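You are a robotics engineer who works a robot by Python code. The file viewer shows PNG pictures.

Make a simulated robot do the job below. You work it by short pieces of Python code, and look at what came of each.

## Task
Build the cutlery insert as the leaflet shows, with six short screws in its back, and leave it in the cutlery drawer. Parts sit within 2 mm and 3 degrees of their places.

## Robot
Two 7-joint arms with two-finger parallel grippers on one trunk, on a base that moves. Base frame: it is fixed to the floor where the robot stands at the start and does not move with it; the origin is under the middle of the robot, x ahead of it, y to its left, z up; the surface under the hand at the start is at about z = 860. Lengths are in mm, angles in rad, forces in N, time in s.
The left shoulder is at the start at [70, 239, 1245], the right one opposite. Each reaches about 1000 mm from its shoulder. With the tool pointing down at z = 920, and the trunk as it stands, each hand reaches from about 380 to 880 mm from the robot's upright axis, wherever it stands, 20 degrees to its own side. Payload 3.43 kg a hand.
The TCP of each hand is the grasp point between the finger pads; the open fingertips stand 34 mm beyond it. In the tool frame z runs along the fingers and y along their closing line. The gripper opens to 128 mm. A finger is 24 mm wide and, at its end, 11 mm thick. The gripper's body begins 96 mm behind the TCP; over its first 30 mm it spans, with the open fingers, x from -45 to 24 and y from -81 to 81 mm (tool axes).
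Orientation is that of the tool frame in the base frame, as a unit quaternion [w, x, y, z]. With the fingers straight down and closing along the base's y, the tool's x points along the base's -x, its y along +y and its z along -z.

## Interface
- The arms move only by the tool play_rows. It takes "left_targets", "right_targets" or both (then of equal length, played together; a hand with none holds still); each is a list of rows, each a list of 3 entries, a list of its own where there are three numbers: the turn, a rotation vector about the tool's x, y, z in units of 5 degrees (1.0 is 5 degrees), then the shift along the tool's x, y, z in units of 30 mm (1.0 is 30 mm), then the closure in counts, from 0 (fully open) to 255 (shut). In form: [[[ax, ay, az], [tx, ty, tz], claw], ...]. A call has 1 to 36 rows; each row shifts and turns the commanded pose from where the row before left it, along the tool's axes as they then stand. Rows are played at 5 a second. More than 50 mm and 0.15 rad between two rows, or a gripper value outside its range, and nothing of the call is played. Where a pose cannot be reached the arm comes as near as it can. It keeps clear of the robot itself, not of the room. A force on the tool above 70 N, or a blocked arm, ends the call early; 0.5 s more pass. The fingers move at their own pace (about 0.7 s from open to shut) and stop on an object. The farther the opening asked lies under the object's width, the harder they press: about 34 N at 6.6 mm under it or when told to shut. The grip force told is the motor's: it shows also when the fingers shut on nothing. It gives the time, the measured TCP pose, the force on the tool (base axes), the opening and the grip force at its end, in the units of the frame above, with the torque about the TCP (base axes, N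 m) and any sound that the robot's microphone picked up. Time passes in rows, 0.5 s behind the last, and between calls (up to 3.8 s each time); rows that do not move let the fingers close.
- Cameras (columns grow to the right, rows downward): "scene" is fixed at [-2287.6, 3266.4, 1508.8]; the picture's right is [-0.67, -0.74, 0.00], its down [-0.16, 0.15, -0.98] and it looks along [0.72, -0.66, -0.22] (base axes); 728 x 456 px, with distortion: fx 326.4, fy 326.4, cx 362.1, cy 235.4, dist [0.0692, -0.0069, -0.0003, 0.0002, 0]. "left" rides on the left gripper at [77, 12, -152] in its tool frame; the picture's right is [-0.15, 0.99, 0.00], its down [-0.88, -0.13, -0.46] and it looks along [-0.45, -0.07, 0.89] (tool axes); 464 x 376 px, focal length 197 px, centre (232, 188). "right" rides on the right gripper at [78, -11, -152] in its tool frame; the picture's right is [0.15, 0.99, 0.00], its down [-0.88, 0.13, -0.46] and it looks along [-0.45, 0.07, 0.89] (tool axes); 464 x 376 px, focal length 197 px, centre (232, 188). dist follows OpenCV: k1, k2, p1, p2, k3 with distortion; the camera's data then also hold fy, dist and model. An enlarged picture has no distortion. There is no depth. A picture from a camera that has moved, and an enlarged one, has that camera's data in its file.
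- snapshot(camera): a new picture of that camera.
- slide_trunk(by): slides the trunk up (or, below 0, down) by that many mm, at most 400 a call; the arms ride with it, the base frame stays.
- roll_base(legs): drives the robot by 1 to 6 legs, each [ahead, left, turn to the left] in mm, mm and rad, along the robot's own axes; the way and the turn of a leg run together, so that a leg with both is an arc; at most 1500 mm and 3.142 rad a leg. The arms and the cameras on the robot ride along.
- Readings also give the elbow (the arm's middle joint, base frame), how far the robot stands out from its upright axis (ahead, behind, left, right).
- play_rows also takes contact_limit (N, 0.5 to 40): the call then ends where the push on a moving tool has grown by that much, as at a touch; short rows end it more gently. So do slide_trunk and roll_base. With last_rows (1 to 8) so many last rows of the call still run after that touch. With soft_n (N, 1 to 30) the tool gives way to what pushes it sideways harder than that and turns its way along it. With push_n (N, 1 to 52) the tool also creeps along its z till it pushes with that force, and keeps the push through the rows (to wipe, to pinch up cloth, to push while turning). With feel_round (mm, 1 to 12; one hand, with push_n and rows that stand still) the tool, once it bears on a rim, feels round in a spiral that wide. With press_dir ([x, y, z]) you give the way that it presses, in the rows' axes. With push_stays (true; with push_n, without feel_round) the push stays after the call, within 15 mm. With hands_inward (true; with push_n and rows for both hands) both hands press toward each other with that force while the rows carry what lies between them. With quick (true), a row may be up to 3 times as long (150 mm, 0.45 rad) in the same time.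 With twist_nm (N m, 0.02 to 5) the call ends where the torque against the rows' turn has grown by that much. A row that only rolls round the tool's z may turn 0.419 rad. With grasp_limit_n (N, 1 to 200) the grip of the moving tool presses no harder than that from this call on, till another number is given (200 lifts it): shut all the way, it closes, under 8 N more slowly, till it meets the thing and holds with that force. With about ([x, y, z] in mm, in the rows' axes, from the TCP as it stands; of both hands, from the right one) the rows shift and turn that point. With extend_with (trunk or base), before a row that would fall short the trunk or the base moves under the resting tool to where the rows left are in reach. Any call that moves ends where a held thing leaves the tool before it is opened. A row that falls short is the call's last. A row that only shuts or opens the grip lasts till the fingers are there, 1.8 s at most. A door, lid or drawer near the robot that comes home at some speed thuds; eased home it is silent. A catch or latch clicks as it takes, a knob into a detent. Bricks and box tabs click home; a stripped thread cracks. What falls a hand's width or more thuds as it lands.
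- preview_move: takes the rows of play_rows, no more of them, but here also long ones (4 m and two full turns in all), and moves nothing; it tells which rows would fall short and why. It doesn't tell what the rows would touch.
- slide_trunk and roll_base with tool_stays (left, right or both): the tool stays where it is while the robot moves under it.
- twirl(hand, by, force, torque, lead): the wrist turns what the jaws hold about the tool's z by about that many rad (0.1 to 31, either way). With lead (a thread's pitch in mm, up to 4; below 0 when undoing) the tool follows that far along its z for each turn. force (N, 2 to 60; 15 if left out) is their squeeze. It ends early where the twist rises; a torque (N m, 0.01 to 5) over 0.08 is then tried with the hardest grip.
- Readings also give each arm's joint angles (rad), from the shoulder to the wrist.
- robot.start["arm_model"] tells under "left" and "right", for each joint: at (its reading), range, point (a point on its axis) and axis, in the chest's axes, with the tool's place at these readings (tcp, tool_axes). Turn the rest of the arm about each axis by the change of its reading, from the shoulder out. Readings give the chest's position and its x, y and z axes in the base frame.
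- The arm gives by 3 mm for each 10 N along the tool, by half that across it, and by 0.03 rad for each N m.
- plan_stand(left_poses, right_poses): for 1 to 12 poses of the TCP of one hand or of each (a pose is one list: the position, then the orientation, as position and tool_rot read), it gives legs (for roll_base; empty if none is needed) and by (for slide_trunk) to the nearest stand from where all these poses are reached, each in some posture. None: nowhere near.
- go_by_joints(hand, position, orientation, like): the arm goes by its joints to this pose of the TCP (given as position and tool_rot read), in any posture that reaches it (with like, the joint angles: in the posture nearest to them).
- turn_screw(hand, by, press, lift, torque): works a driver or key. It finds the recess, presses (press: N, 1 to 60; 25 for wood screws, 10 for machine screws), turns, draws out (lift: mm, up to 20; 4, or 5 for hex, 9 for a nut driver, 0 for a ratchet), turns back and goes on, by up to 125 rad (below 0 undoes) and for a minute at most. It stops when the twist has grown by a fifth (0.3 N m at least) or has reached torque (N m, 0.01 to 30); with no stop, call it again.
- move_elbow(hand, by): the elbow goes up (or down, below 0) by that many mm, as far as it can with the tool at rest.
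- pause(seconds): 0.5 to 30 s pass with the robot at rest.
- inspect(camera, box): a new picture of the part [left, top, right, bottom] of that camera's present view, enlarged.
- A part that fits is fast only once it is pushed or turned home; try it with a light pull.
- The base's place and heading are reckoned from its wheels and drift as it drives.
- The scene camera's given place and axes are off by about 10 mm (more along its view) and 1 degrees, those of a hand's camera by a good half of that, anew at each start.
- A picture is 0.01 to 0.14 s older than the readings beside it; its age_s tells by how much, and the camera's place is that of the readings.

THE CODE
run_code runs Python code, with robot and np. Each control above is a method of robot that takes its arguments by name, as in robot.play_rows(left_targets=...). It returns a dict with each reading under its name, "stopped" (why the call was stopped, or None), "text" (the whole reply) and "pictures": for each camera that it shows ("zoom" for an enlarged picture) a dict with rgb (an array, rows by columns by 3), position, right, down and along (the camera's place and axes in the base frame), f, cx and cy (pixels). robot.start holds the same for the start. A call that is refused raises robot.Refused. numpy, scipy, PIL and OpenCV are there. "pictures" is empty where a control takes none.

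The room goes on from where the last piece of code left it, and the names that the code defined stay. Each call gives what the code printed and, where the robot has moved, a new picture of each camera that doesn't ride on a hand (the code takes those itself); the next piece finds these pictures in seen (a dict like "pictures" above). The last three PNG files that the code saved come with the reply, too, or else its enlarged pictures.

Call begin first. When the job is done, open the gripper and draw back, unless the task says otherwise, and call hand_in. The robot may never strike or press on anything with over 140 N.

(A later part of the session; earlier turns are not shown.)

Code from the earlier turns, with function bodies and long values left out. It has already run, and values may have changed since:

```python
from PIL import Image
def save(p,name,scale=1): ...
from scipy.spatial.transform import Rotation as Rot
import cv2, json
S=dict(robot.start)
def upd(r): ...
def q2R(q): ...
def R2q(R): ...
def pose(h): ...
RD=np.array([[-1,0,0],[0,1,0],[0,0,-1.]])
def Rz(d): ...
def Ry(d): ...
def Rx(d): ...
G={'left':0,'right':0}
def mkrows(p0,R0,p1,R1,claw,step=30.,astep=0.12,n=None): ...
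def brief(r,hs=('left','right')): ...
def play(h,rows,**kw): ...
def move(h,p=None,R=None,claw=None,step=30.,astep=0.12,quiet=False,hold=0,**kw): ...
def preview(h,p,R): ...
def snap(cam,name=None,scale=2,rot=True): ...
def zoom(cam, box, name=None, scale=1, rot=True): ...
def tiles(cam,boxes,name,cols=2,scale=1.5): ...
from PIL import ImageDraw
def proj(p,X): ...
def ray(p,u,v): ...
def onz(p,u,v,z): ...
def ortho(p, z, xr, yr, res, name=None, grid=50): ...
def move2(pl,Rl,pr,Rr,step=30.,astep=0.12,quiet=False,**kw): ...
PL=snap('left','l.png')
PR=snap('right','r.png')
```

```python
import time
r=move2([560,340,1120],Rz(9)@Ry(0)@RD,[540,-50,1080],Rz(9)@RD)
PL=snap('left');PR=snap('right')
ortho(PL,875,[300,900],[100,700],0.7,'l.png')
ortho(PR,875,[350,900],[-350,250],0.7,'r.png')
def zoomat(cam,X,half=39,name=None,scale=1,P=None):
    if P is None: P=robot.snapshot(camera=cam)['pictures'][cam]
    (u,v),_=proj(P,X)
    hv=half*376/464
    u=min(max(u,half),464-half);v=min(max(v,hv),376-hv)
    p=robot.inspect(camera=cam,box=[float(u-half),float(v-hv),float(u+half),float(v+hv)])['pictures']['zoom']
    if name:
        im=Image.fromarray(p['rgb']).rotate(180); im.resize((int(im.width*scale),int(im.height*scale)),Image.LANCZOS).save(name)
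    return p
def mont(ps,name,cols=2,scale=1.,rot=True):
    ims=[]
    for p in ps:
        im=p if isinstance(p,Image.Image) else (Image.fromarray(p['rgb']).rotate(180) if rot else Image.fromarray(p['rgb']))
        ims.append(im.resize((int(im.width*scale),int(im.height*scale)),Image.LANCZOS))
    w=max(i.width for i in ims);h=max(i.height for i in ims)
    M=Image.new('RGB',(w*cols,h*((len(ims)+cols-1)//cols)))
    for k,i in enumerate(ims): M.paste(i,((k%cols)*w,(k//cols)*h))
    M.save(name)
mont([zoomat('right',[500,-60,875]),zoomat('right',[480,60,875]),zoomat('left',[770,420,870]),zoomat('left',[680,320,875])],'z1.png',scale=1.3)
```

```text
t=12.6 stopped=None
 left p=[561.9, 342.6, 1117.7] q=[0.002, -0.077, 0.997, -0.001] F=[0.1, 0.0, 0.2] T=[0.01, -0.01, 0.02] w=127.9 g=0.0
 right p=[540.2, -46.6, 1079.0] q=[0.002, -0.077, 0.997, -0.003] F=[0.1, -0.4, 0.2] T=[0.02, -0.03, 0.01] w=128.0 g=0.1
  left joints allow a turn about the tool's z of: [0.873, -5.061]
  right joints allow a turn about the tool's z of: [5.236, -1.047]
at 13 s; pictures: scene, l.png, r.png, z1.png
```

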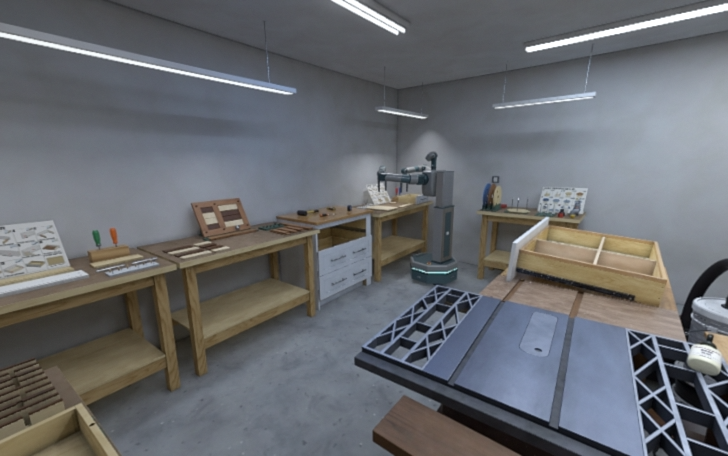

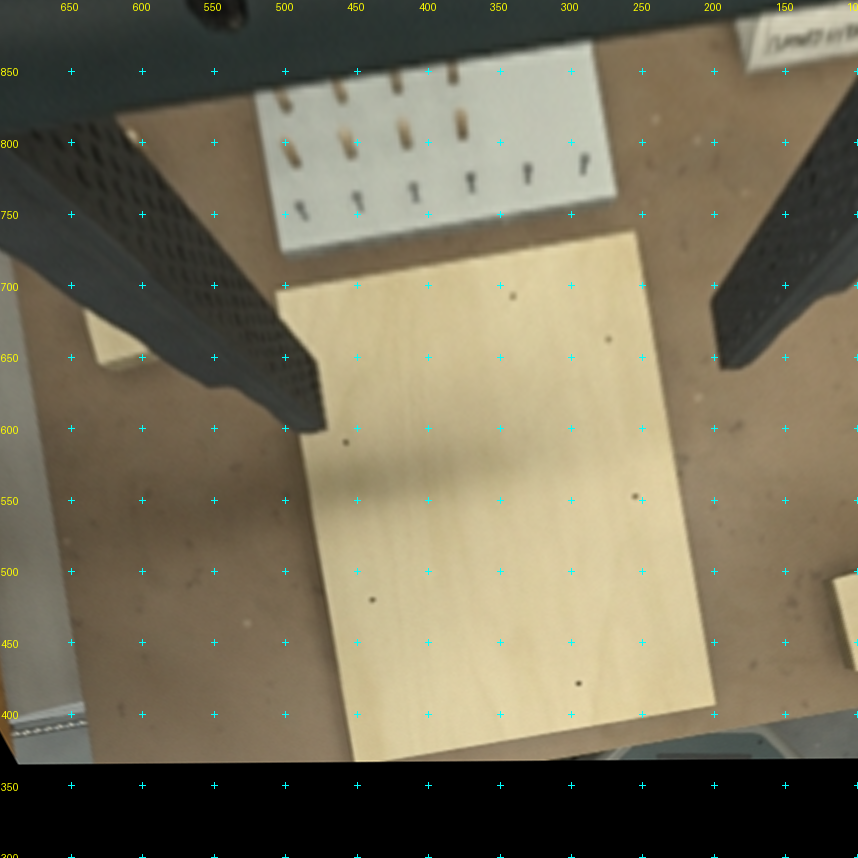

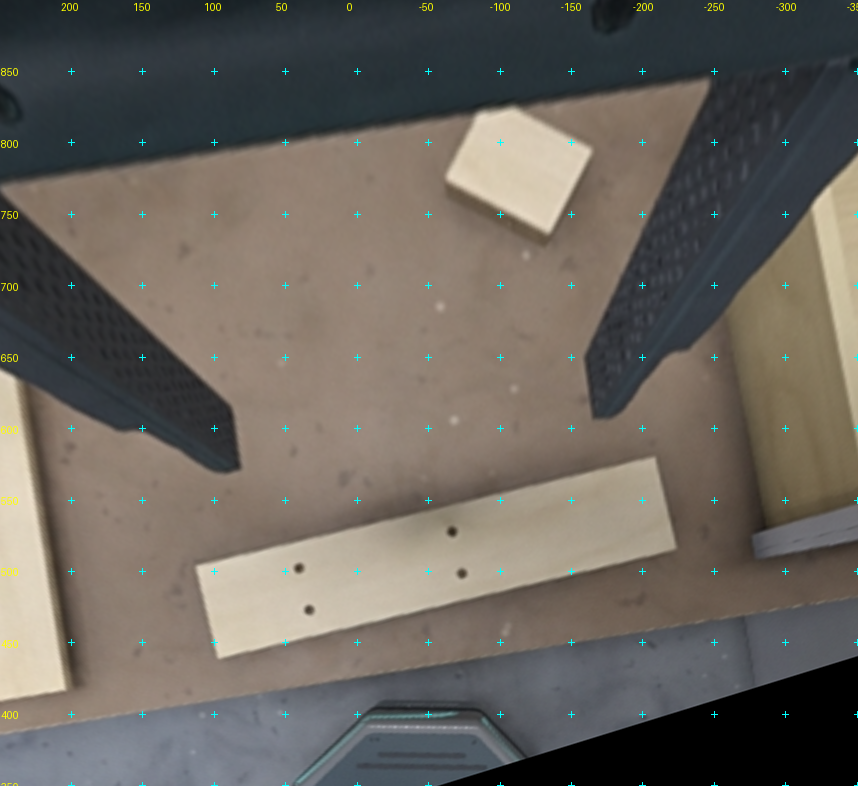

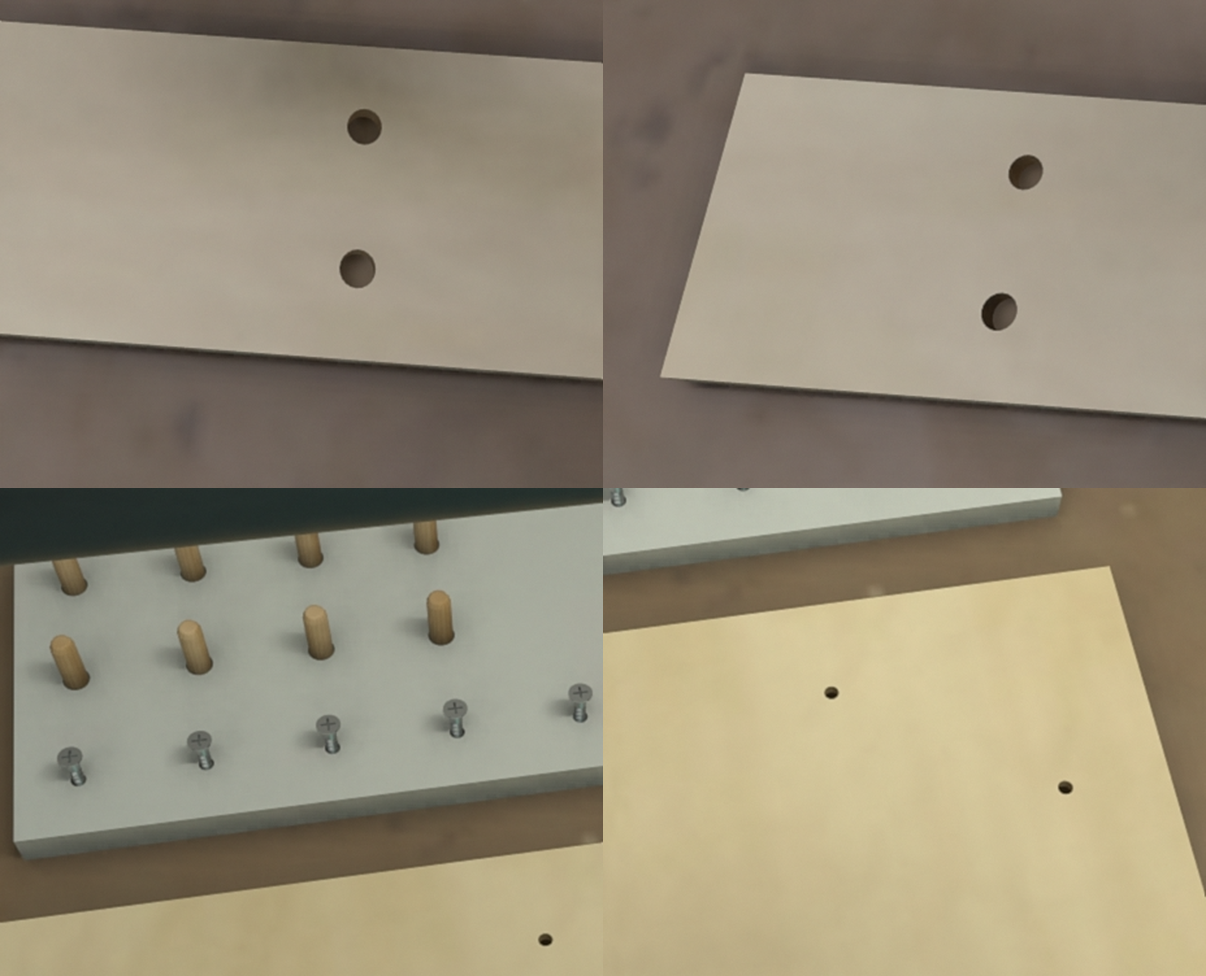

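```python
from scipy import ndimage as ndi
def blob(p,u,v,rpx,search=None):
    """dark blob of radius about rpx near (u,v); returns centre in continuous pixel coords (pixel centre = +0.5)"""
    g=p['rgb'].astype(float).mean(2)
    if search is None: search=rpx*2.5
    W=int(search+rpx*1.8)+3
    u0=int(max(u-W,0));v0=int(max(v-W,0));pat=g[v0:int(v+W),u0:int(u+W)]
    if pat.size<50: return None
    pat=ndi.gaussian_filter(pat,0.6)
    bg=np.median(pat)
    lab,n=ndi.label(pat<bg*0.72)
    best=None
    for k in range(1,n+1):
        m=ndi.binary_fill_holes(lab==k); a=m.sum()
        if a<0.25*np.pi*rpx**2 or a>2.2*np.pi*rpx**2: continue
        if m[0].any() or m[-1].any() or m[:,0].any() or m[:,-1].any(): continue
        cy,cx=ndi.center_of_mass(m); d=np.hypot(cx+u0+.5-u,cy+v0+.5-v)
        if d<search and (best is None or d<best[0]): best=(d,cx,cy,m)
    if best is None: return None
    _,cx,cy,m=best
    # radial sub-pixel edges by steepest gradient
    pts=[]
    for t in np.linspace(0,2*np.pi,48,endpoint=False):
        rr=np.arange(0.3*rpx,1.7*rpx+2,0.1)
        xs=cx+rr*np.cos(t);ys=cy+rr*np.sin(t)
        mm=ndi.map_coordinates(m.astype(float),[ys,xs],order=1); k0=np.argmax(mm<0.5)
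        pr=ndi.map_coordinates(pat,[ys,xs],order=3,mode='nearest'); gr=np.gradient(pr)
        lo=max(k0-20,0);hi=min(k0+20,len(rr))
        w=np.clip(gr[lo:hi]-0.4*gr[lo:hi].max(),0,None)
        if w.sum()<=0: continue
        r_=(rr[lo:hi]*w).sum()/w.sum()
        pts.append([cx+r_*np.cos(t),cy+r_*np.sin(t)])
    pts=np.array(pts,'f4')
    if len(pts)<20: return None
    (ex,ey),(a,b),ang=cv2.fitEllipse(pts)
    return ex+u0+.5,ey+v0+.5,a,b
def meta(p): return {k:v for k,v in p.items() if k!='rgb'}
def visible(P,X,cam):
    (u,v),zc=proj(P,X)
    if zc<50 or u<12 or u>452 or v<12: return False
    mask=MASK[cam]
    return v<370 and not mask[int(v),int(u)]
def mkmask(cam):
    pts={'left':[(0,752),(0,650),(70,550),(105,520),(260,375),(325,330),(347,370),(262,512),(690,462),(588,340),(590,295),(612,293),(670,328),(815,445),(885,480),(928,560),(928,752)],
         'right':[(0,752),(0,500),(20,475),(245,325),(312,298),(330,305),(328,352),(235,472),(635,515),(567,385),(580,340),(600,342),(650,388),(745,515),(815,560),(860,630),(928,690),(928,752)]}[cam]
    m=np.zeros((376,464),'u1'); cv2.fillPoly(m,[(np.array(pts)/2).astype('i4')],1)
    return ndi.binary_dilation(m,iterations=8)
MASK={c:mkmask(c) for c in('left','right')}
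PTS={'s1':[503,40,875],'s2':[473,33,875],'s3':[528,-67,875],'s4':[498,-74,875],
     'p1':[692,340,875],'p2':[662,273,875],'p3':[553,254,875],'p4':[422,294,875],'p5':[480,439,875],'p6':[590,457,875]}
PTS={k:np.array(v,float) for k,v in PTS.items()}
OBS=[]
def observe(cam,keys,search=10):
    P=robot.snapshot(camera=cam)['pictures'][cam]
    got=[];Z=None
    for k in keys:
        X=PTS[k]
        if not visible(P,X,cam): continue
        ok=False
        if Z is not None:
            (u,v),zc=proj(Z,X); ok=70<u<394 and 70<v<306
        if not ok: Z=zoomat(cam,X,P=P)
        (u,v),zc=proj(Z,X)
        rad=(4 if k[0]=='s' else 2)*Z['f']/zc
        b=blob(Z,u,v,rad,search*Z['f']/zc)
        if b is None: continue
        OBS.append(dict(cam=cam,key=k,p=meta(Z),uv=b[:2],ab=b[2:],pose=pose(cam),view=len(VIEWS))); got.append(k)
    VIEWS.append((cam,meta(P),pose(cam)))
    return got
VIEWS=[]
move('left',[520,520,1150],Rz(9)@RD,quiet=True)
poses=[([540,-30,1080],9,0,0),([500,-10,1000],9,0,0),([470,0,1030],9,-20,0),([580,0,1050],9,20,0),([520,20,1040],45,0,0),([520,-60,1040],-40,0,0),([500,-60,1050],-90,0,0),([500,-20,1060],-135,0,0),([560,60,1120],-90,0,0),([540,-80,1060],0,0,20),([540,80,1060],0,0,-20),([560,130,1150],20,0,0)]
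for p,yaw,pit,rol in poses:
    r=move('right',p,Rz(yaw)@Ry(pit)@Rx(rol)@RD,quiet=True,hold=3)
    upd(robot.pause(seconds=0.5))
    print(p,yaw,S['right_position'],observe('right',PTS.keys()))
```

```text
[540, -30, 1080] 9 [539.6, -31.1, 1079.9] ['s1', 's2', 's3', 's4', 'p3']
[500, -10, 1000] 9 [498.5, -11.3, 1001.5] ['s1', 's2', 's3', 's4', 'p3']
[470, 0, 1030] 9 [472.0, 2.0, 1027.3] ['s1', 's2', 's3', 's4']
[580, 0, 1050] 9 [579.8, -0.6, 1049.5] ['s1', 's2', 's3', 's4', 'p3', 'p4']
[520, 20, 1040] 45 [518.7, 19.9, 1043.2] ['s1', 's2', 's3', 's4']
[520, -60, 1040] -40 [518.9, -58.1, 1040.0] ['s1', 's2', 's3', 's4', 'p3']
[500, -60, 1050] -90 [500.3, -61.3, 1049.8] ['s2', 's3', 's4']
[500, -20, 1060] -135 [500.2, -18.5, 1058.8] []
[560, 60, 1120] -90 [559.3, 59.5, 1122.7] []
[540, -80, 1060] 0 [542.2, -78.9, 1058.4] ['s1', 's2', 's3', 's4']
[540, 80, 1060] 0 [535.2, 77.8, 1060.7] ['s1', 's2', 's3', 's4', 'p3']
[560, 130, 1150] 20 [563.4, 125.8, 1150.3] ['s1', 's2', 's3', 's4', 'p2', 'p3']
at 47 s; pictures: scene, 131_zoom.png, 132_zoom.png, 133_zoom.png
```

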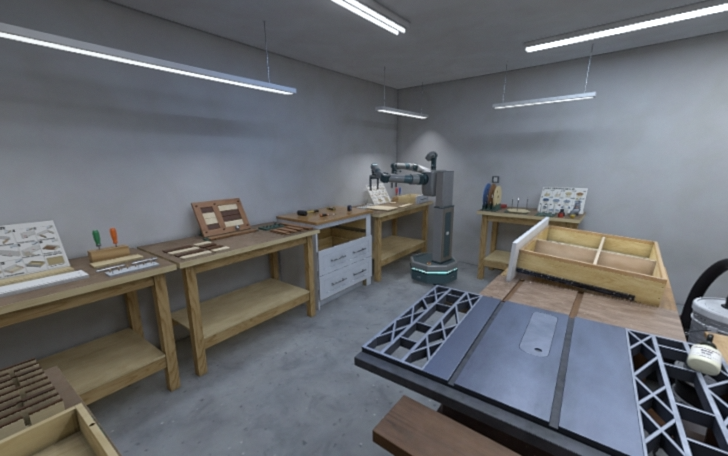

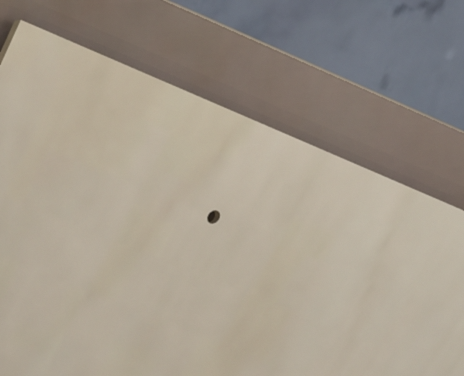

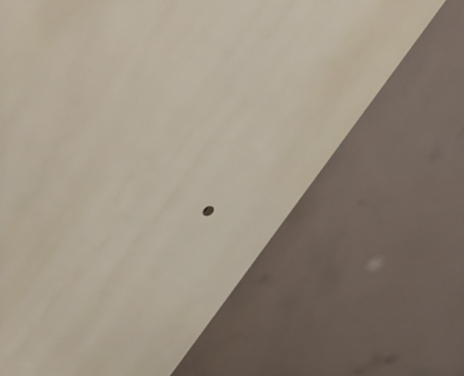

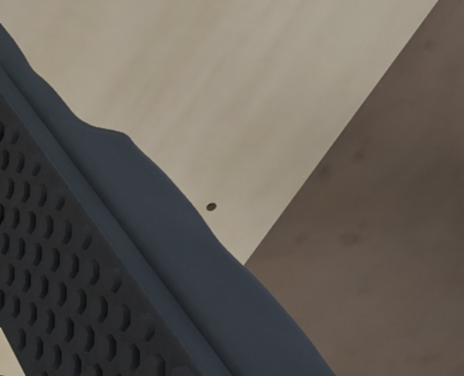

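```python
from scipy.optimize import least_squares
def camR(p): return np.stack([p['right'],p['down'],p['along']],1)
def orthon(M):
    U,_,Vt=np.linalg.svd(M); return U@Vt
CAL={'left':np.zeros(6),'right':np.zeros(6)}
def corr(p,cam,c=None):
    if c is None: c=CAL[cam]
    R=orthon(camR(p)); q=dict(p)
    q['position']=p['position']+R@c[:3]
    R2=R@Rot.from_rotvec(c[3:]/1000).as_matrix()
    q['right'],q['down'],q['along']=R2.T
    return q
def solveBA(obs,verbose=True):
    keys=sorted(set(o['key'] for o in obs))
    x0=np.concatenate([CAL['left'],CAL['right']]+[PTS[k] for k in keys])
    def res(x):
        out=[]
        for o in obs:
            c=x[:6] if o['cam']=='left' else x[6:12]
            i=12+3*keys.index(o['key'])
            q=corr(o['p'],o['cam'],c); uv,zc=proj(q,x[i:i+3])
            out+=list((uv-np.array(o['uv']))*zc/q['f'])
        return np.array(out+list(x[:12]*0.02))
    s=least_squares(res,x0,loss='soft_l1',f_scale=0.7)
    r=res(s.x)[:-12].reshape(-1,2)
    if verbose:
        print('rms',np.sqrt((r**2).mean()),'cal',s.x[:6].round(2),s.x[6:12].round(2))
        for i,k in enumerate(keys): print(k,s.x[12+3*i:15+3*i].round(2))
        for v in sorted(set(o['view'] for o in obs)):
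            m=[i for i,o in enumerate(obs) if o['view']==v]
            print(v,obs[m[0]]['cam'],len(m),r[m].mean(0).round(2),r[m].std(0).round(2))
    return s.x,keys
x,keys=solveBA(OBS)
```

```text
rms 0.6067541510957387 cal [0. 0. 0. 0. 0. 0.] [ 3.45 -1.05 -0.75 -4.39  8.06 -4.36]
p2 [651.01 259.82 919.6 ]
p3 [557.98 258.99 881.57]
p4 [418.24 325.59 852.8 ]
s1 [500.23  45.3  874.41]
s2 [470.96  38.2  874.19]
s3 [526.6  -61.9  874.17]
s4 [497.32 -69.08 874.07]
0 right 5 [0.26 1.31] [0.25 0.18]
1 right 5 [0.17 0.38] [0.29 0.27]
2 right 4 [-0.45 -0.29] [0.12 0.04]
3 right 6 [-0.51 -0.07] [0.33 0.18]
4 right 4 [ 0.39 -0.22] [0.04 0.04]
5 right 5 [ 0.6  -0.35] [0.46 0.24]
6 right 3 [0.05 0.34] [0.05 0.22]
9 right 4 [-0.12 -1.72] [0.01 0.12]
10 right 5 [-0.44 -0.22] [0.13 0.19]
11 right 6 [0.12 0.35] [0.25 0.2 ]
at 47 s; pictures: none, as the robot has not moved
```

```python
CAL['right']=x[6:12]
for i,k in enumerate(keys):
    if k[0]=='s': PTS[k]=x[12+3*i:15+3*i]
move('right',[520,-10,1030],Rz(9)@RD,hold=3)
def test_obs(cam,k):
    P=robot.snapshot(camera=cam)['pictures'][cam]
    Z=robot.inspect(camera=cam,box=BOX)['pictures']['zoom']
    (u,v),zc=proj(corr(Z,cam),PTS[k]); b=blob(Z,u,v,4*Z['f']/zc,30)
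    print(S[cam+'_position'],S[cam+'_tool_rot'],S[cam+'_joint angles'],Z['position'],Z['along'],'true mm',(np.array(b[:2])*zc/Z['f']).round(2),'pred',(np.array([u,v])*zc/Z['f']).round(2))
P=snap('right');(u,v),_=proj(P,PTS['s1']);BOX=[u-39,v-32,u+39,v+32]
for i in range(3):
    upd(robot.pause(seconds=0.5)); test_obs('right','s1')
for i in range(4):
    play('left',[[[0,0,0],[0,0,0.1*(-1)**i],0]]); test_obs('right','s1')
for i in range(3):
    play('right',[[[0,0,0],[0,0,0],0]]); test_obs('right','s1')
for i in range(6):
    a=np.zeros(3);a[i%3]=0.3*(1 if i<3 else -1)
    play('right',[[[0,0,0],list(a),0],[[0,0,0],[0,0,0],0],[[0,0,0],list(-a),0],[[0,0,0],[0,0,0],0],[[0,0,0],[0,0,0],0]]); test_obs('right','s1')
Image.new('RGB',(8,8)).save('n.png')
```

```text
t=48.8 stopped=None
 right p=[518.0, -4.9, 1030.0] q=[0.002, -0.078, 0.997, 0.0] F=[0.3, 0.6, -0.3] T=[0.01, 0.01, -0.01] w=128.0 g=0.1
  left_mean force: [0.02, 0.24, 0.13]
  right_mean force: [-0.22, -0.31, -0.51]
  right joints allow a turn about the tool's z of: [5.236, -1.222]
[518.0, -5.4, 1030.0] [0.002, -0.078, 0.997, 0.0] [1.702, 0.321, -1.667, 1.915, -1.478, 1.477, -1.717] [ 443.3  -30.4 1182.1] [ 0.4382  0.1366 -0.8884] true mm [56.61 52.29] pred [56.85 50.82]
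[518.0, -5.4, 1030.1] [0.002, -0.078, 0.997, 0.0] [1.702, 0.321, -1.667, 1.915, -1.478, 1.477, -1.717] [ 443.3  -30.4 1182.1] [ 0.4382  0.1367 -0.8884] true mm [56.54 52.23] pred [56.82 50.8 ]
[518.0, -5.4, 1030.1] [0.002, -0.079, 0.997, 0.0] [1.702, 0.321, -1.667, 1.915, -1.478, 1.477, -1.717] [ 443.3  -30.4 1182.1] [ 0.4382  0.1368 -0.8884] true mm [56.5  52.22] pred [56.82 50.81]
[518.0, -5.4, 1030.1] [0.002, -0.078, 0.997, 0.0] [1.702, 0.321, -1.667, 1.915, -1.478, 1.477, -1.717] [ 443.4  -30.4 1182.1] [ 0.4382  0.1367 -0.8884] true mm [56.53 52.21] pred [56.85 50.71]
[518.2, -6.5, 1029.7] [0.002, -0.078, 0.997, 0.0] [1.702, 0.321, -1.667, 1.915, -1.478, 1.477, -1.717] [ 441.5  -30.4 1182.6] [ 0.4374  0.1378 -0.8887] true mm [56.82 52.51] pred [55.99 52.84]
[518.2, -6.4, 1029.7] [0.002, -0.078, 0.997, 0.0] [1.702, 0.321, -1.667, 1.915, -1.478, 1.477, -1.717] [ 441.6  -30.3 1182.5] [ 0.4374  0.1377 -0.8887] true mm [56.74 52.43] pred [55.94 52.74]
[518.2, -6.4, 1029.7] [0.002, -0.079, 0.997, 0.0] [1.702, 0.321, -1.667, 1.915, -1.478, 1.477, -1.717] [ 441.5  -30.3 1182.5] [ 0.4374  0.1378 -0.8887] true mm [56.7  52.47] pred [55.91 52.83]
[518.3, -6.4, 1029.7] [0.002, -0.078, 0.997, 0.0] [1.702, 0.321, -1.667, 1.915, -1.478, 1.477, -1.717] [ 441.6  -30.3 1182.5] [ 0.4374  0.1377 -0.8887] true mm [56.76 52.42] pred [55.94 52.75]
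[518.2, -6.4, 1029.7] [0.002, -0.078, 0.997, 0.0] [1.702, 0.321, -1.667, 1.915, -1.478, 1.477, -1.717] [ 441.5  -30.3 1182.5] [ 0.4374  0.1378 -0.8887] true mm [56.73 52.43] pred [55.9  52.84]
[518.2, -6.4, 1029.7] [0.002, -0.078, 0.997, 0.0] [1.702, 0.321, -1.667, 1.915, -1.478, 1.477, -1.717] [ 441.6  -30.3 1182.5] [ 0.4374  0.1377 -0.8887] true mm [56.74 52.42] pred [55.96 52.74]
[518.1, -7.3, 1030.6] [0.002, -0.078, 0.997, -0.001] [1.702, 0.323, -1.663, 1.915, -1.477, 1.482, -1.717] [ 442.7  -31.1 1182.6] [ 0.4367  0.135  -0.8893] true mm [56.67 52.23] pred [57.59 52.22]
[519.1, -5.5, 1031.9] [0.002, -0.078, 0.997, 0.0] [1.705, 0.319, -1.672, 1.909, -1.478, 1.471, -1.719] [ 443.7  -29.5 1184.4] [ 0.437   0.1363 -0.8891] true mm [55.84 50.82] pred [56.1  50.33]
[519.7, -4.3, 1029.8] [0.002, -0.079, 0.997, 0.0] [1.702, 0.319, -1.672, 1.909, -1.48, 1.471, -1.719] [ 442.8  -30.1 1183.3] [ 0.4397  0.1367 -0.8877] true mm [56.15 50.63] pred [56.45 50.48]
[518.3, -5.5, 1029.9] [0.003, -0.079, 0.997, 0.0] [1.698, 0.321, -1.672, 1.913, -1.484, 1.471, -1.717] [ 443.7  -30.4 1180.9] [ 0.4387  0.1375 -0.888 ] true mm [56.16 51.33] pred [56.57 50.15]
[518.5, -5.7, 1027.7] [0.002, -0.078, 0.997, 0.0] [1.696, 0.319, -1.67, 1.909, -1.485, 1.473, -1.719] [ 443.   -30.3 1180.6] [ 0.437   0.1364 -0.889 ] true mm [56.64 51.02] pred [56.51 51.65]
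[517.9, -4.6, 1030.1] [0.002, -0.078, 0.997, 0.0] [1.696, 0.319, -1.667, 1.913, -1.485, 1.477, -1.714] [ 442.9  -29.1 1181.3] [ 0.4381  0.1362 -0.8885] true mm [55.41 51.95] pred [55.54 50.92]
at 61 s; pictures: scene, n.png
```

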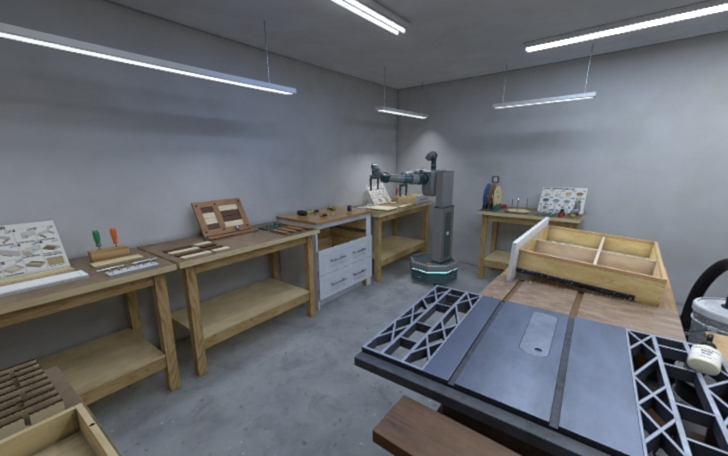

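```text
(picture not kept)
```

```python
C={}
def sync(h): C[h]=pose(h)
def gbj(h,p,R,like='cur',quiet=True):
    kw={}
    if isinstance(like,str): kw['like']=S[h+'_joint angles']
    elif like is not None: kw['like']=list(like)
    r=upd(robot.go_by_joints(hand=h,position=[float(x) for x in p],orientation=R2q(R),**kw))
    if r['stopped']: sync(h); brief(r,(h,))
    else: C[h]=(np.array(p,float),R.copy())
    if not quiet: brief(r,(h,))
    return r
def err(h):
    p,R=pose(h); return (p-C[h][0]).round(1),(Rot.from_matrix(R@C[h][1].T).as_rotvec()*1000).round(0)
def STILL(h,n=1): return [[[0,0,0],[0,0,0],G[h]]]*n
def move(h,p=None,R=None,claw=None,step=30.,astep=0.12,quiet=True,hold=0,d=None,**kw):
    p0,R0=C[h]
    if p is None:p=p0
    if d is not None:p=np.array(p,float)+np.array(d,float)
    if R is None:R=R0
    if claw is not None: G[h]=claw
    rows=mkrows(p0,R0,p,R,G[h],step,astep)+STILL(h,hold)
    r=play(h,rows,**kw)
    if r['stopped'] or any(k in kw for k in('push_n','soft_n')): sync(h)
    else: C[h]=(np.array(p,float),R.copy())
    e=err(h)
    if not quiet or r['stopped']: brief(r,(h,)); print('  err',e)
    elif np.abs(e[0]).max()>5 or np.abs(e[1]).max()>25: print('LARGE ERR',h,e); print(r['text'])
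    for k in r:
        if 'sound' in k or 'hear' in k: print('SOUND',r[k])
    return r
def move2(pl,Rl,pr,Rr,step=30.,astep=0.12,quiet=True,**kw):
    a=mkrows(*C['left'],pl,Rl,G['left'],step,astep); b=mkrows(*C['right'],pr,Rr,G['right'],step,astep)
    n=max(len(a),len(b))
    a=mkrows(*C['left'],pl,Rl,G['left'],n=n); b=mkrows(*C['right'],pr,Rr,G['right'],n=n)
    for i in range(0,n,36):
        r=upd(robot.play_rows(left_targets=a[i:i+36],right_targets=b[i:i+36],**kw))
        if r['stopped']:break
    if r['stopped']: sync('left');sync('right')
    else: C['left']=(np.array(pl,float),Rl.copy());C['right']=(np.array(pr,float),Rr.copy())
    if not quiet or r['stopped']: brief(r)
    for h in C:
        e=err(h)
        if np.abs(e[0]).max()>5 or np.abs(e[1]).max()>25: print('LARGE ERR',h,e)
    return r
def preview(h,p,R):
    rows=mkrows(*C[h],p,R,G[h],45,0.14)
    if len(rows)>36: rows=mkrows(*C[h],p,R,G[h],n=36)
    r=robot.preview_move(**{h+'_targets':rows}); print(r['text']); return r
gbj('right',[520,-10,1040],Rz(9)@RD,quiet=False); print(err('right'))
gbj('left',[520,520,1140],Rz(9)@RD,quiet=False); print(err('left'))
def observe(cam,keys,search=10):
    P=robot.snapshot(camera=cam)['pictures'][cam]
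    got=[];Z=None
    for k in keys:
        X=PTS[k]
        if not visible(corr(P,cam),X,cam): continue
        ok=False
        if Z is not None:
            (u,v),zc=proj(corr(Z,cam),X); ok=70<u<394 and 70<v<306
        if not ok: Z=zoomat(cam,X,P=corr(P,cam))
        (u,v),zc=proj(corr(Z,cam),X)
        rad=(4 if k[0]=='s' else 2)*Z['f']/zc
        b=blob(Z,u,v,rad,search*Z['f']/zc)
        if b is None: continue
        OBS.append(dict(cam=cam,key=k,p=meta(Z),uv=b[:2],ab=b[2:],pose=pose(cam),view=len(VIEWS))); got.append(k)
    VIEWS.append((cam,meta(P),pose(cam),C[cam]))
    return got
for k in PTS:
    if k[0]=='p':
        # rescale to z=881.5 along the first left view
        d=PTS[k]-PL['position'] if k not in('p2','p3','p4') else None
PTS.update({'p1':np.array([689,340,881.5]),'p2':np.array([659,274,881.5]),'p3':np.array([552,256,881.5]),'p4':np.array([423,295,881.5]),'p5':np.array([480,437,881.5]),'p6':np.array([588,455,881.5])})
poses=[([500,0,990],9,0,0),([520,0,1000],-30,0,0),([500,0,1010],-60,0,0),([500,-30,1010],-90,0,0),([480,-30,1020],-125,0,0),([470,-20,1030],-160,0,0),([500,0,1010],-90,20,0),([500,0,1030],-90,-20,0),([500,0,1000],-20,0,0),([510,0,1000],40,0,0),([510,0,1000],60,0,0),([520,0,1000],9,25,0),([480,0,1000],9,-25,0),([500,0,990],9,0,25),([500,0,990],9,0,-25)]
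for p,yaw,pit,rol in poses:
    r=move('right',p,Rz(yaw)@Ry(pit)@Rx(rol)@RD,hold=4)
    print(p,yaw,err('right'),observe('right',PTS.keys(),14))
move('right',[500,-250,1150],Rz(9)@RD)
Image.new('RGB',(8,8)).save('n.png')
```

```text
t=62.3 stopped=None
 right p=[518.5, -10.4, 1038.9] q=[0.002, -0.079, 0.997, 0.0] F=[0.5, 0.7, -0.4] T=[0.04, 0.0, -0.01] w=128.0 g=0.0
(array([-1.5, -0.4, -1.1]), array([ 0., -4.,  1.]))
t=63.1 stopped=None
 left p=[519.5, 520.2, 1141.0] q=[-0.001, -0.077, 0.997, -0.002] F=[-0.1, 0.1, -0.2] T=[0.03, 0.02, -0.03] w=127.9 g=0.0
(array([-0.5,  0.2,  1. ]), array([-4.,  2., -3.]))
[500, 0, 990] 9 (array([-3.1, -1.3,  0.9]), array([-2., -4.,  1.])) ['s1', 's2', 's3', 's4', 'p3', 'p4', 'p6']
[520, 0, 1000] -30 (array([-0.2,  1.1, -1.1]), array([ 1., -2., -5.])) ['s1', 's2', 's3', 's4', 'p2', 'p3']
[500, 0, 1010] -60 (array([-0.4,  0.4,  1.6]), array([-5., -1., -0.])) ['s1', 's2', 's3', 's4']
[500, -30, 1010] -90 (array([-0.1,  0.6,  1.4]), array([ 0.,  0., -1.])) ['s1', 's2', 's3', 's4']
[480, -30, 1020] -125 (array([ 0.6, -0.3,  0.6]), array([-4.,  3.,  3.])) ['s1', 's2', 's3', 's4']
[470, -20, 1030] -160 (array([0.2, 1.3, 0.4]), array([-3.,  4.,  1.])) ['s1', 's2', 's3', 's4']
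[500, 0, 1010] -90 (array([0.4, 0.5, 0.9]), array([-1., -2.,  5.])) ['s1', 's2', 's3', 's4']
[500, 0, 1030] -90 (array([0.1, 0.4, 1.5]), array([-1.,  0.,  1.])) ['s1', 's2', 's3', 's4']
[500, 0, 1000] -20 (array([ 1.5,  0.2, -1. ]), array([1., 4., 3.])) ['s1', 's2', 's3', 's4', 'p1', 'p2', 'p3']
[510, 0, 1000] 40 (array([-0.6,  0.3,  0.7]), array([4., 1., 2.])) ['s1', 's2', 's3', 's4', 'p4']
[510, 0, 1000] 60 (array([-1. ,  0.3,  0.2]), array([-0.,  4.,  0.])) ['s1', 's2', 's3', 's4']
[520, 0, 1000] 9 (array([-0.3, -0.5,  0.6]), array([-1.,  2.,  7.])) ['s1', 's2', 's3', 's4', 'p4']
[480, 0, 1000] 9 (array([0.8, 0.2, 2. ]), array([4., 2., 2.])) ['s1', 's2', 's3', 's4', 'p3', 'p6']
[500, 0, 990] 9 (array([-1.9, -1. , -0.1]), array([ 1., -4.,  2.])) ['s1', 's2', 's4', 'p2', 'p4', 'p5', 'p6']
[500, 0, 990] 9 (array([-0.8,  1.8,  1.8]), array([1., 0., 1.])) ['s2', 's3', 's4', 'p3']
at 100 s; pictures: scene, n.png
```

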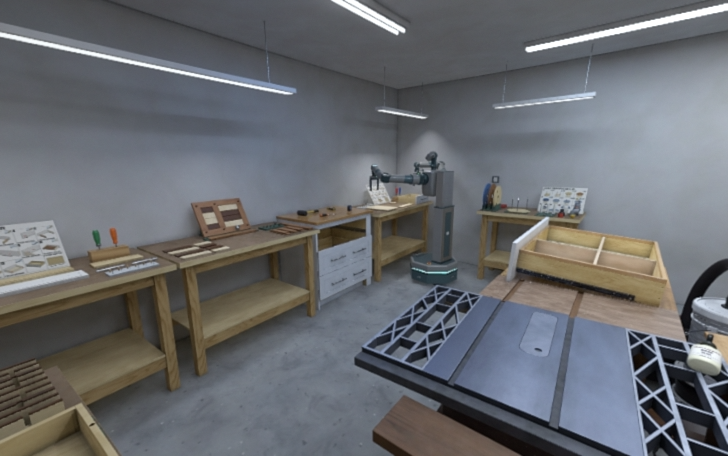

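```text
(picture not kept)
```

```python
poses=[([560,340,1100],9,0,0),([520,330,1010],9,0,0),([640,320,1000],9,0,0),([560,330,1020],-35,0,0),([560,330,1030],60,0,0),([560,300,1030],100,0,0),([520,330,1030],140,0,0),([520,330,1030],175,0,0),([520,330,1030],100,20,0),([520,330,1030],50,-20,0),([520,200,1080],9,0,0),([500,20,1000],9,0,0),([500,20,1000],-30,0,0),([500,20,1010],50,0,0),([500,30,1010],90,0,0),([490,30,1020],125,0,0),([500,20,1010],60,20,0),([520,20,1000],9,25,0),([480,20,1000],9,-25,0),([500,20,990],9,0,25),([500,40,990],9,0,-20)]
move('right',[480,-380,1180],Rz(9)@RD)
for p,yaw,pit,rol in poses:
    r=move('left',p,Rz(yaw)@Ry(pit)@Rx(rol)@RD,hold=4)
    print(p,yaw,err('left'),observe('left',PTS.keys(),14))
move('left',[520,300,1120],Rz(9)@RD)
x,keys=solveBA(OBS)
Image.new('RGB',(8,8)).save('n.png')
```

```text
[560, 340, 1100] 9 (array([-2.3, -0.3,  2. ]), array([-2.,  2., -3.])) ['s1', 's2', 'p1', 'p2', 'p3', 'p4', 'p5']
[520, 330, 1010] 9 (array([-2.3, -1.2,  1.7]), array([-2.,  2., -3.])) ['s1', 's2', 'p2', 'p3', 'p4', 'p5']
[640, 320, 1000] 9 (array([-1.2,  0.8,  0.3]), array([-2.,  2., -3.])) ['p1', 'p2', 'p3', 'p6']
[560, 330, 1020] -35 (array([-1. ,  0.5,  0.2]), array([-1., -2., -3.])) ['s2', 'p1', 'p2', 'p3', 'p4', 'p5', 'p6']
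[560, 330, 1030] 60 (array([-1.4,  0.8,  0.9]), array([-0.,  4.,  2.])) ['p1', 'p2', 'p3', 'p4', 'p6']
[560, 300, 1030] 100 (array([-1.4,  0.3,  1.1]), array([ 3.,  3., -0.])) ['p2', 'p3', 'p4', 'p5', 'p6']
[520, 330, 1030] 140 (array([0. , 0.3, 0.6]), array([1., 2., 0.])) ['p3', 'p5']
[520, 330, 1030] 175 (array([-0.3,  0.6,  0.5]), array([-2.,  4.,  5.])) ['s1', 's2', 'p3', 'p4', 'p6']
[520, 330, 1030] 100 (array([-0.4,  0.4,  1.5]), array([-1.,  3., -3.])) ['p2', 'p3']
[520, 330, 1030] 50 (array([-1.3,  0. ,  1.2]), array([2., 1., 7.])) ['p2', 'p3', 'p4', 'p5', 'p6']
[520, 200, 1080] 9 (array([ 0.8, -2.8, -2.5]), array([-6.,  4., -1.])) ['s1', 's2', 's3', 's4', 'p1', 'p2', 'p3', 'p4', 'p5', 'p6']
[500, 20, 1000] 9 (array([ 0.1, -1.4,  0.3]), array([-4.,  4., -1.])) ['s1', 's2', 's3', 's4', 'p3']
[500, 20, 1000] -30 (array([ 0.1, -1.4,  0.3]), array([ 1.,  4., -0.])) ['s1', 's2', 's3', 's4', 'p3']
[500, 20, 1010] 50 (array([ 0.1, -1. , -0.2]), array([-3.,  1.,  1.])) ['s1', 's2', 's3', 's4']
[500, 30, 1010] 90 (array([0.9, 0. , 0.2]), array([0., 3., 3.])) ['s1', 's2', 's3', 's4']
[490, 30, 1020] 125 (array([-0.5,  0. , -1.2]), array([ 0.,  4., -0.])) ['s1', 's2', 's3', 's4']
[500, 20, 1010] 60 (array([-0.9, -2.4,  0.9]), array([1., 2., 1.])) ['s1', 's2', 's3', 's4']
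[520, 20, 1000] 9 (array([ 2.3, -0.2, -0.2]), array([-0., -1., -1.])) ['s1', 's2', 's3', 's4', 'p3', 'p4']
[480, 20, 1000] 9 (array([ 0.9, -0.2,  0.9]), array([ 1., -0.,  3.])) ['s1', 's2', 's3', 's4', 'p3']
[500, 20, 990] 9 (array([-2.2,  1.7, -1. ]), array([3., 0., 1.])) ['s1', 's2', 's4', 'p2', 'p4', 'p5', 'p6']
[500, 40, 990] 9 (array([0.5, 0.5, 0.5]), array([2., 2., 1.])) ['s1', 's2', 's3', 's4', 'p3']
rms 0.721110269027465 cal [ 1.01  1.62  1.99 -6.87  0.84 -3.8 ] [  4.41   0.7   -0.62  -0.24   8.97 -10.57]
p1 [695.07 343.94 881.54]
p2 [665.29 277.64 882.12]
p3 [556.85 258.94 882.33]
p4 [428.17 297.85 882.69]
p5 [484.83 439.9  882.46]
p6 [593.64 458.58 882.48]
s1 [500.14  45.74 875.07]
s2 [471.01  38.35 875.26]
s3 [527.02 -61.22 875.25]
s4 [497.85 -68.54 875.25]
0 right 5 [0.1  1.88] [0.33 0.09]
1 right 5 [-0.32  0.57] [0.25 0.07]
2 right 4 [-0.74 -0.02] [0.05 0.09]
3 right 6 [-0.9  -0.02] [0.33 0.15]
4 right 4 [-0.06  0.02] [0.03 0.03]
5 right 5 [ 0.53 -0.35] [0.3  0.03]
6 right 3 [-0.1  -0.23] [0.08 0.18]
9 right 4 [ 0.15 -1.48] [0.07 0.04]
10 right 5 [-0.88 -0.16] [0.16 0.16]
11 right 6 [0.44 0.41] [0.14 0.16]
12 right 7 [ 0.51 -1.02] [0.37 0.34]
13 right 6 [0.87 0.95] [0.24 0.09]
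14 right 4 [-0.37  0.34] [0.01 0.06]
15 right 4 [-0.17 -0.02] [0.07 0.21]
16 right 4 [-0.97  0.19] [0.08 0.08]
17 right 4 [ 0.07 -0.72] [0.12 0.06]
18 right 4 [ 0.65 -0.86] [0.07 0.22]
19 right 4 [0.15 0.09] [0.03 0.07]
20 right 7 [ 0.45 -0.15] [0.23 0.06]
21 right 5 [ 0.11 -0.24] [0.2  0.07]
22 right 4 [-0.93  0.69] [0.07 0.16]
23 right 5 [-0.85  0.17] [0.21 0.19]
24 right 6 [1.08 0.5 ] [0.13 0.16]
25 right 7 [-0.98 -0.09] [0.6  0.47]
26 right 4 [ 0.8  -0.98] [0.14 0.15]
27 left 7 [-0.59  0.03] [0.39 0.12]
28 left 6 [0.16 0.28] [0.39 0.2 ]
29 left 4 [-0.12  1.98] [0.07 0.1 ]
30 left 7 [ 0.49 -0.05] [0.49 0.52]
31 left 5 [ 0.84 -0.6 ] [0.1  0.19]
32 left 5 [ 0.16 -0.83] [0.39 0.32]
33 left 2 [1.49 0.99] [0.06 0.05]
34 left 5 [-0.12  0.27] [0.25 0.16]
35 left 2 [0.29 0.75] [0.12 0.02]
36 left 5 [-0.03 -0.09] [0.26 0.21]
37 left 10 [0.17 1.01] [0.22 0.24]
38 left 5 [-0.06  1.75] [0.18 0.13]
39 left 5 [-0.76 -0.41] [0.27 0.13]
40 left 4 [-0.62  0.1 ] [0.04 0.11]
41 left 4 [0.01 0.76] [0.02 0.03]
42 left 4 [ 0.93 -0.12] [0.03 0.13]
43 left 4 [-0.21 -2.21] [0.16 0.13]
44 left 6 [-0.39 -0.37] [0.35 0.11]
45 left 5 [-0.39 -1.  ] [0.29 0.08]
46 left 7 [ 0.14 -0.2 ] [0.38 0.12]
47 left 5 [ 0.04 -0.87] [0.19 0.22]
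at 157 s; pictures: scene, n.png
```

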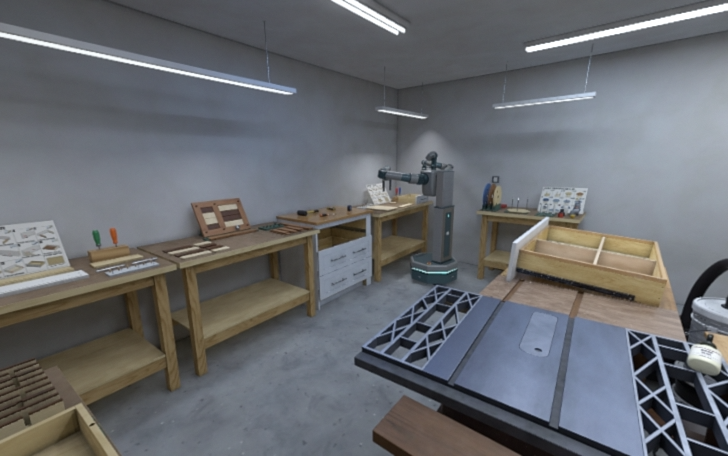

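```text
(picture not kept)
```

```python
NOM={}
for cam in('left','right'):
    ts=[];Rs=[]
    for V in VIEWS:
        if V[0]!=cam: continue
        p,R=V[2]; ts.append(R.T@(V[1]['position']-p)); Rs.append(R.T@orthon(camR(V[1])))
    Rm=Rot.from_matrix(Rs).mean()
    print(cam,np.mean(ts,0).round(2),np.std(ts,0).round(2),((Rm.inv()*Rot.from_matrix(Rs)).as_rotvec()*1000).std(0).round(2)); print(Rm.as_matrix().T.round(4))
    NOM[cam]=(np.mean(ts,0),Rm.as_matrix())
from scipy.sparse import lil_matrix
def fullBA():
    keys=sorted(set(o['key'] for o in OBS)); vs=sorted(set(o['view'] for o in OBS))
    x0=np.concatenate([CAL['left'],CAL['right']]+[PTS[k] for k in keys]+[np.zeros(6) for v in vs]); off=12+3*len(keys)
    byv={v:[o for o in OBS if o['view']==v] for v in vs}
    def res(x):
        out=[]
        for j,v in enumerate(vs):
            V=VIEWS[v];cam=V[0];c=x[:6] if cam=='left' else x[6:12]
            d=x[off+6*j:off+6*j+6]
            p0,R0=V[2]; p=p0+d[:3]; R=Rot.from_rotvec(d[3:]/1000).as_matrix()@R0
            out+=list(d[:3]/0.75)+list(d[3:]/1.5)
            tn,Rn=NOM[cam]; pc=p+R@tn; Rc=R@Rn
            out+=list((pc-V[1]['position'])/0.75)+list(Rot.from_matrix(Rc@orthon(camR(V[1])).T).as_rotvec()*1000/1.3)
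            pc=pc+Rc@c[:3]; Rc=Rc@Rot.from_rotvec(c[3:]/1000).as_matrix()
            for o in byv[v]:
                i=12+3*keys.index(o['key']); q=Rc.T@(x[i:i+3]-pc); P=o['p']
                uv=np.array([P['cx'],P['cy']])+P['f']*q[:2]/q[2]
                out+=list((uv-np.array(o['uv']))*q[2]/P['f']/0.1)
        return np.array(out)
    s=least_squares(res,x0,loss='soft_l1',f_scale=2,max_nfev=15)
    cov=np.linalg.inv(s.jac.T@s.jac)
    print('chi',np.sqrt((res(s.x)**2).mean()),'\n',s.x[:12].round(2),'\n',np.sqrt(np.diag(cov))[:12].round(2))
    for i,k in enumerate(keys): print(k,s.x[12+3*i:15+3*i].round(2))
    D=s.x[off:].reshape(-1,6); print('pose dev',D.std(0).round(2))
    e=[np.r_[VIEWS[v][2][0]+D[j,:3]-VIEWS[v][3][0],Rot.from_matrix(Rot.from_rotvec(D[j,3:]/1000).as_matrix()@VIEWS[v][2][1]@VIEWS[v][3][1].T).as_rotvec()*1000] for j,v in enumerate(vs) if len(VIEWS[v])>3]
    print('true-cmd',np.mean(e,0).round(2),np.std(e,0).round(2))
    return s.x,keys
CAL['left']=x[:6];CAL['right']=x[6:12]
for i,k in enumerate(keys): PTS[k]=x[12+3*i:15+3*i]
t0=time.time();x2,keys=fullBA();print(time.time()-t0)
```

```text
left [  77.47   11.18 -152.54] [1.13 0.8  0.93] [1.51 1.75 1.57]
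[[-1.462e-01  9.893e-01 -1.000e-04]
 [-8.805e-01 -1.301e-01 -4.559e-01]
 [-4.510e-01 -6.650e-02  8.900e-01]]
right [  77.55  -12.6  -152.13] [1.15 1.01 0.85] [1.39 1.57 1.26]
[[ 1.470e-01  9.891e-01 -7.000e-04]
 [-8.804e-01  1.305e-01 -4.559e-01]
 [-4.508e-01  6.760e-02  8.900e-01]]
chi 0.7236667089998057 
 [  1.38   1.65   2.41  -6.88   0.78  -4.66   4.41   0.94   0.19   1.63
   9.81 -10.82] 
 [0.2  0.29 0.42 0.62 0.54 0.62 0.23 0.31 0.43 0.67 0.64 0.63]
p1 [694.21 344.03 882.36]
p2 [665.01 278.02 882.4 ]
p3 [556.61 259.23 882.19]
p4 [428.04 297.79 882.17]
p5 [484.61 439.55 882.39]
p6 [592.99 458.38 882.52]
s1 [500.21  46.13 875.15]
s2 [471.11  38.79 875.13]
s3 [527.1  -60.51 875.27]
s4 [498.01 -67.85 875.26]
pose dev [0.58 0.62 0.58 0.46 0.2  0.68]
true-cmd [-0.34 -0.15  0.46 -0.34  1.32  0.8 ] [0.88 0.67 0.72 2.05 2.28 2.46]
62.07150053977966
at 157 s; pictures: none, as the robot has not moved
```

```python
CAL['left']=x2[:6];CAL['right']=x2[6:12]
for i,k in enumerate(keys): PTS[k]=x2[12+3*i:15+3*i]
MOUNT={}
for cam in CAL:
    tn,Rn=NOM[cam]; c=CAL[cam]
    MOUNT[cam]=(tn+Rn@c[:3],Rn@Rot.from_rotvec(c[3:]/1000).as_matrix())
def fuse(p,cam):
    """fused tool pose for a picture"""
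    tn,Rn=NOM[cam]; p0,R0=pose(cam)
    R1=orthon(camR(p))@Rn.T; R=Rot.from_matrix([R0,R1]).mean().as_matrix()
    p1=p['position']-R@tn
    if np.linalg.norm(p1-p0)>6: print('fuse mismatch',p1,p0); return p1,R1
    return (p0+p1)/2,R
def fix(p,cam):
    tp,tR=fuse(p,cam); t,R=MOUNT[cam]; q=dict(p)
    q['position']=tp+tR@t; q['right'],q['down'],q['along']=(tR@R).T; q['tp']=tp;q['tR']=tR;q['cam']=cam
    return q
def intool(q):
    t,R=MOUNT[q['cam']]; o=dict(q); o['position']=t.copy(); o['right'],o['down'],o['along']=R.T; return o
def look(cam,name=None,scale=2):
    return fix(snap(cam,name,scale),cam)
def zat(cam,X,half=39,P=None):
    if P is None: P=look(cam)
    return fix(zoomat(cam,X,half,P=P),cam)
def nopic(): Image.new('RGB',(8,8)).save('n.png')
move('right',[480,-330,1150],Rz(9)@RD)
preview('left',[470,130,1000],Rz(9)@Ry(-50)@RD)
move('left',[470,130,1000],Rz(9)@Ry(-50)@RD,hold=2)
P=look('left','l.png')
mont([zat('left',[450,60,867],60,P),zat('left',[500,-170,867],60,P),zat('left',[760,-100,867],39,P),zat('left',[440,260,867],80,P)],'z1.png',scale=1.3)
```

```text
left hand would fall short: row 5, 6, 7 (row 5: joint 4 at its end (1 is at the shoulder); short by 29.0 mm and 0.105 rad; the last pose is in reach with the trunk moved by 100.0 mm; with extend_with the robot looks for a place from which the rows are in reach)
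LARGE ERR left (array([21.2, 71.6, 50.9]), array([-56., 363.,   3.]))
t: 160.3
left_position: [491.2, 201.6, 1050.9]
left_tool_rot: [0.249, -0.077, 0.965, 0.021]
left_force: [0.6, 0.0, 0.7]
left_wrist_torque: [-0.01, 0.0, 0.0]
left_width: 127.9
left_gripper_force: 0.0
left_joint angles: [1.726, 0.784, -1.702, 2.519, -2.005, 1.632, -1.248]
left_elbow: [393.9, 517.8, 1290.8]
left hand out of reach, approached as far as the arm can: row 5 (row 5: joint 4 at its end (1 is at the shoulder); short by 9.0 mm and 0.035 rad)
right_position: [480.8, -330.3, 1148.4]
right_tool_rot: [0.001, -0.08, 0.997, 0.0]
right_force: [0.2, 0.0, -0.1]
right_wrist_torque: [0.0, -0.02, 0.03]
right_width: 128.0
right_gripper_force: 0.0
right_joint angles: [2.0, 1.082, -1.689, 2.119, -1.267, 1.686, -2.258]
right_elbow: [282.4, -602.8, 1336.0]
left joints allow a turn about the tool's z of: [2.094, -4.363]
trunk travel left (down, up): [-725.0, 215.0]
robot x, y, heading: [0.2, -3.6, 0.0]
stands out: [533.0, 299.0, 592.0, 677.0]
chest position: [4.3, -0.1, 1244.9]
chest axes: [[1.0, 0.0001, -0.0033], [-0.0001, 1.0, 0.0001], [0.0033, -0.0001, 1.0]]
at 160 s; pictures: scene, l.png, z1.png
```

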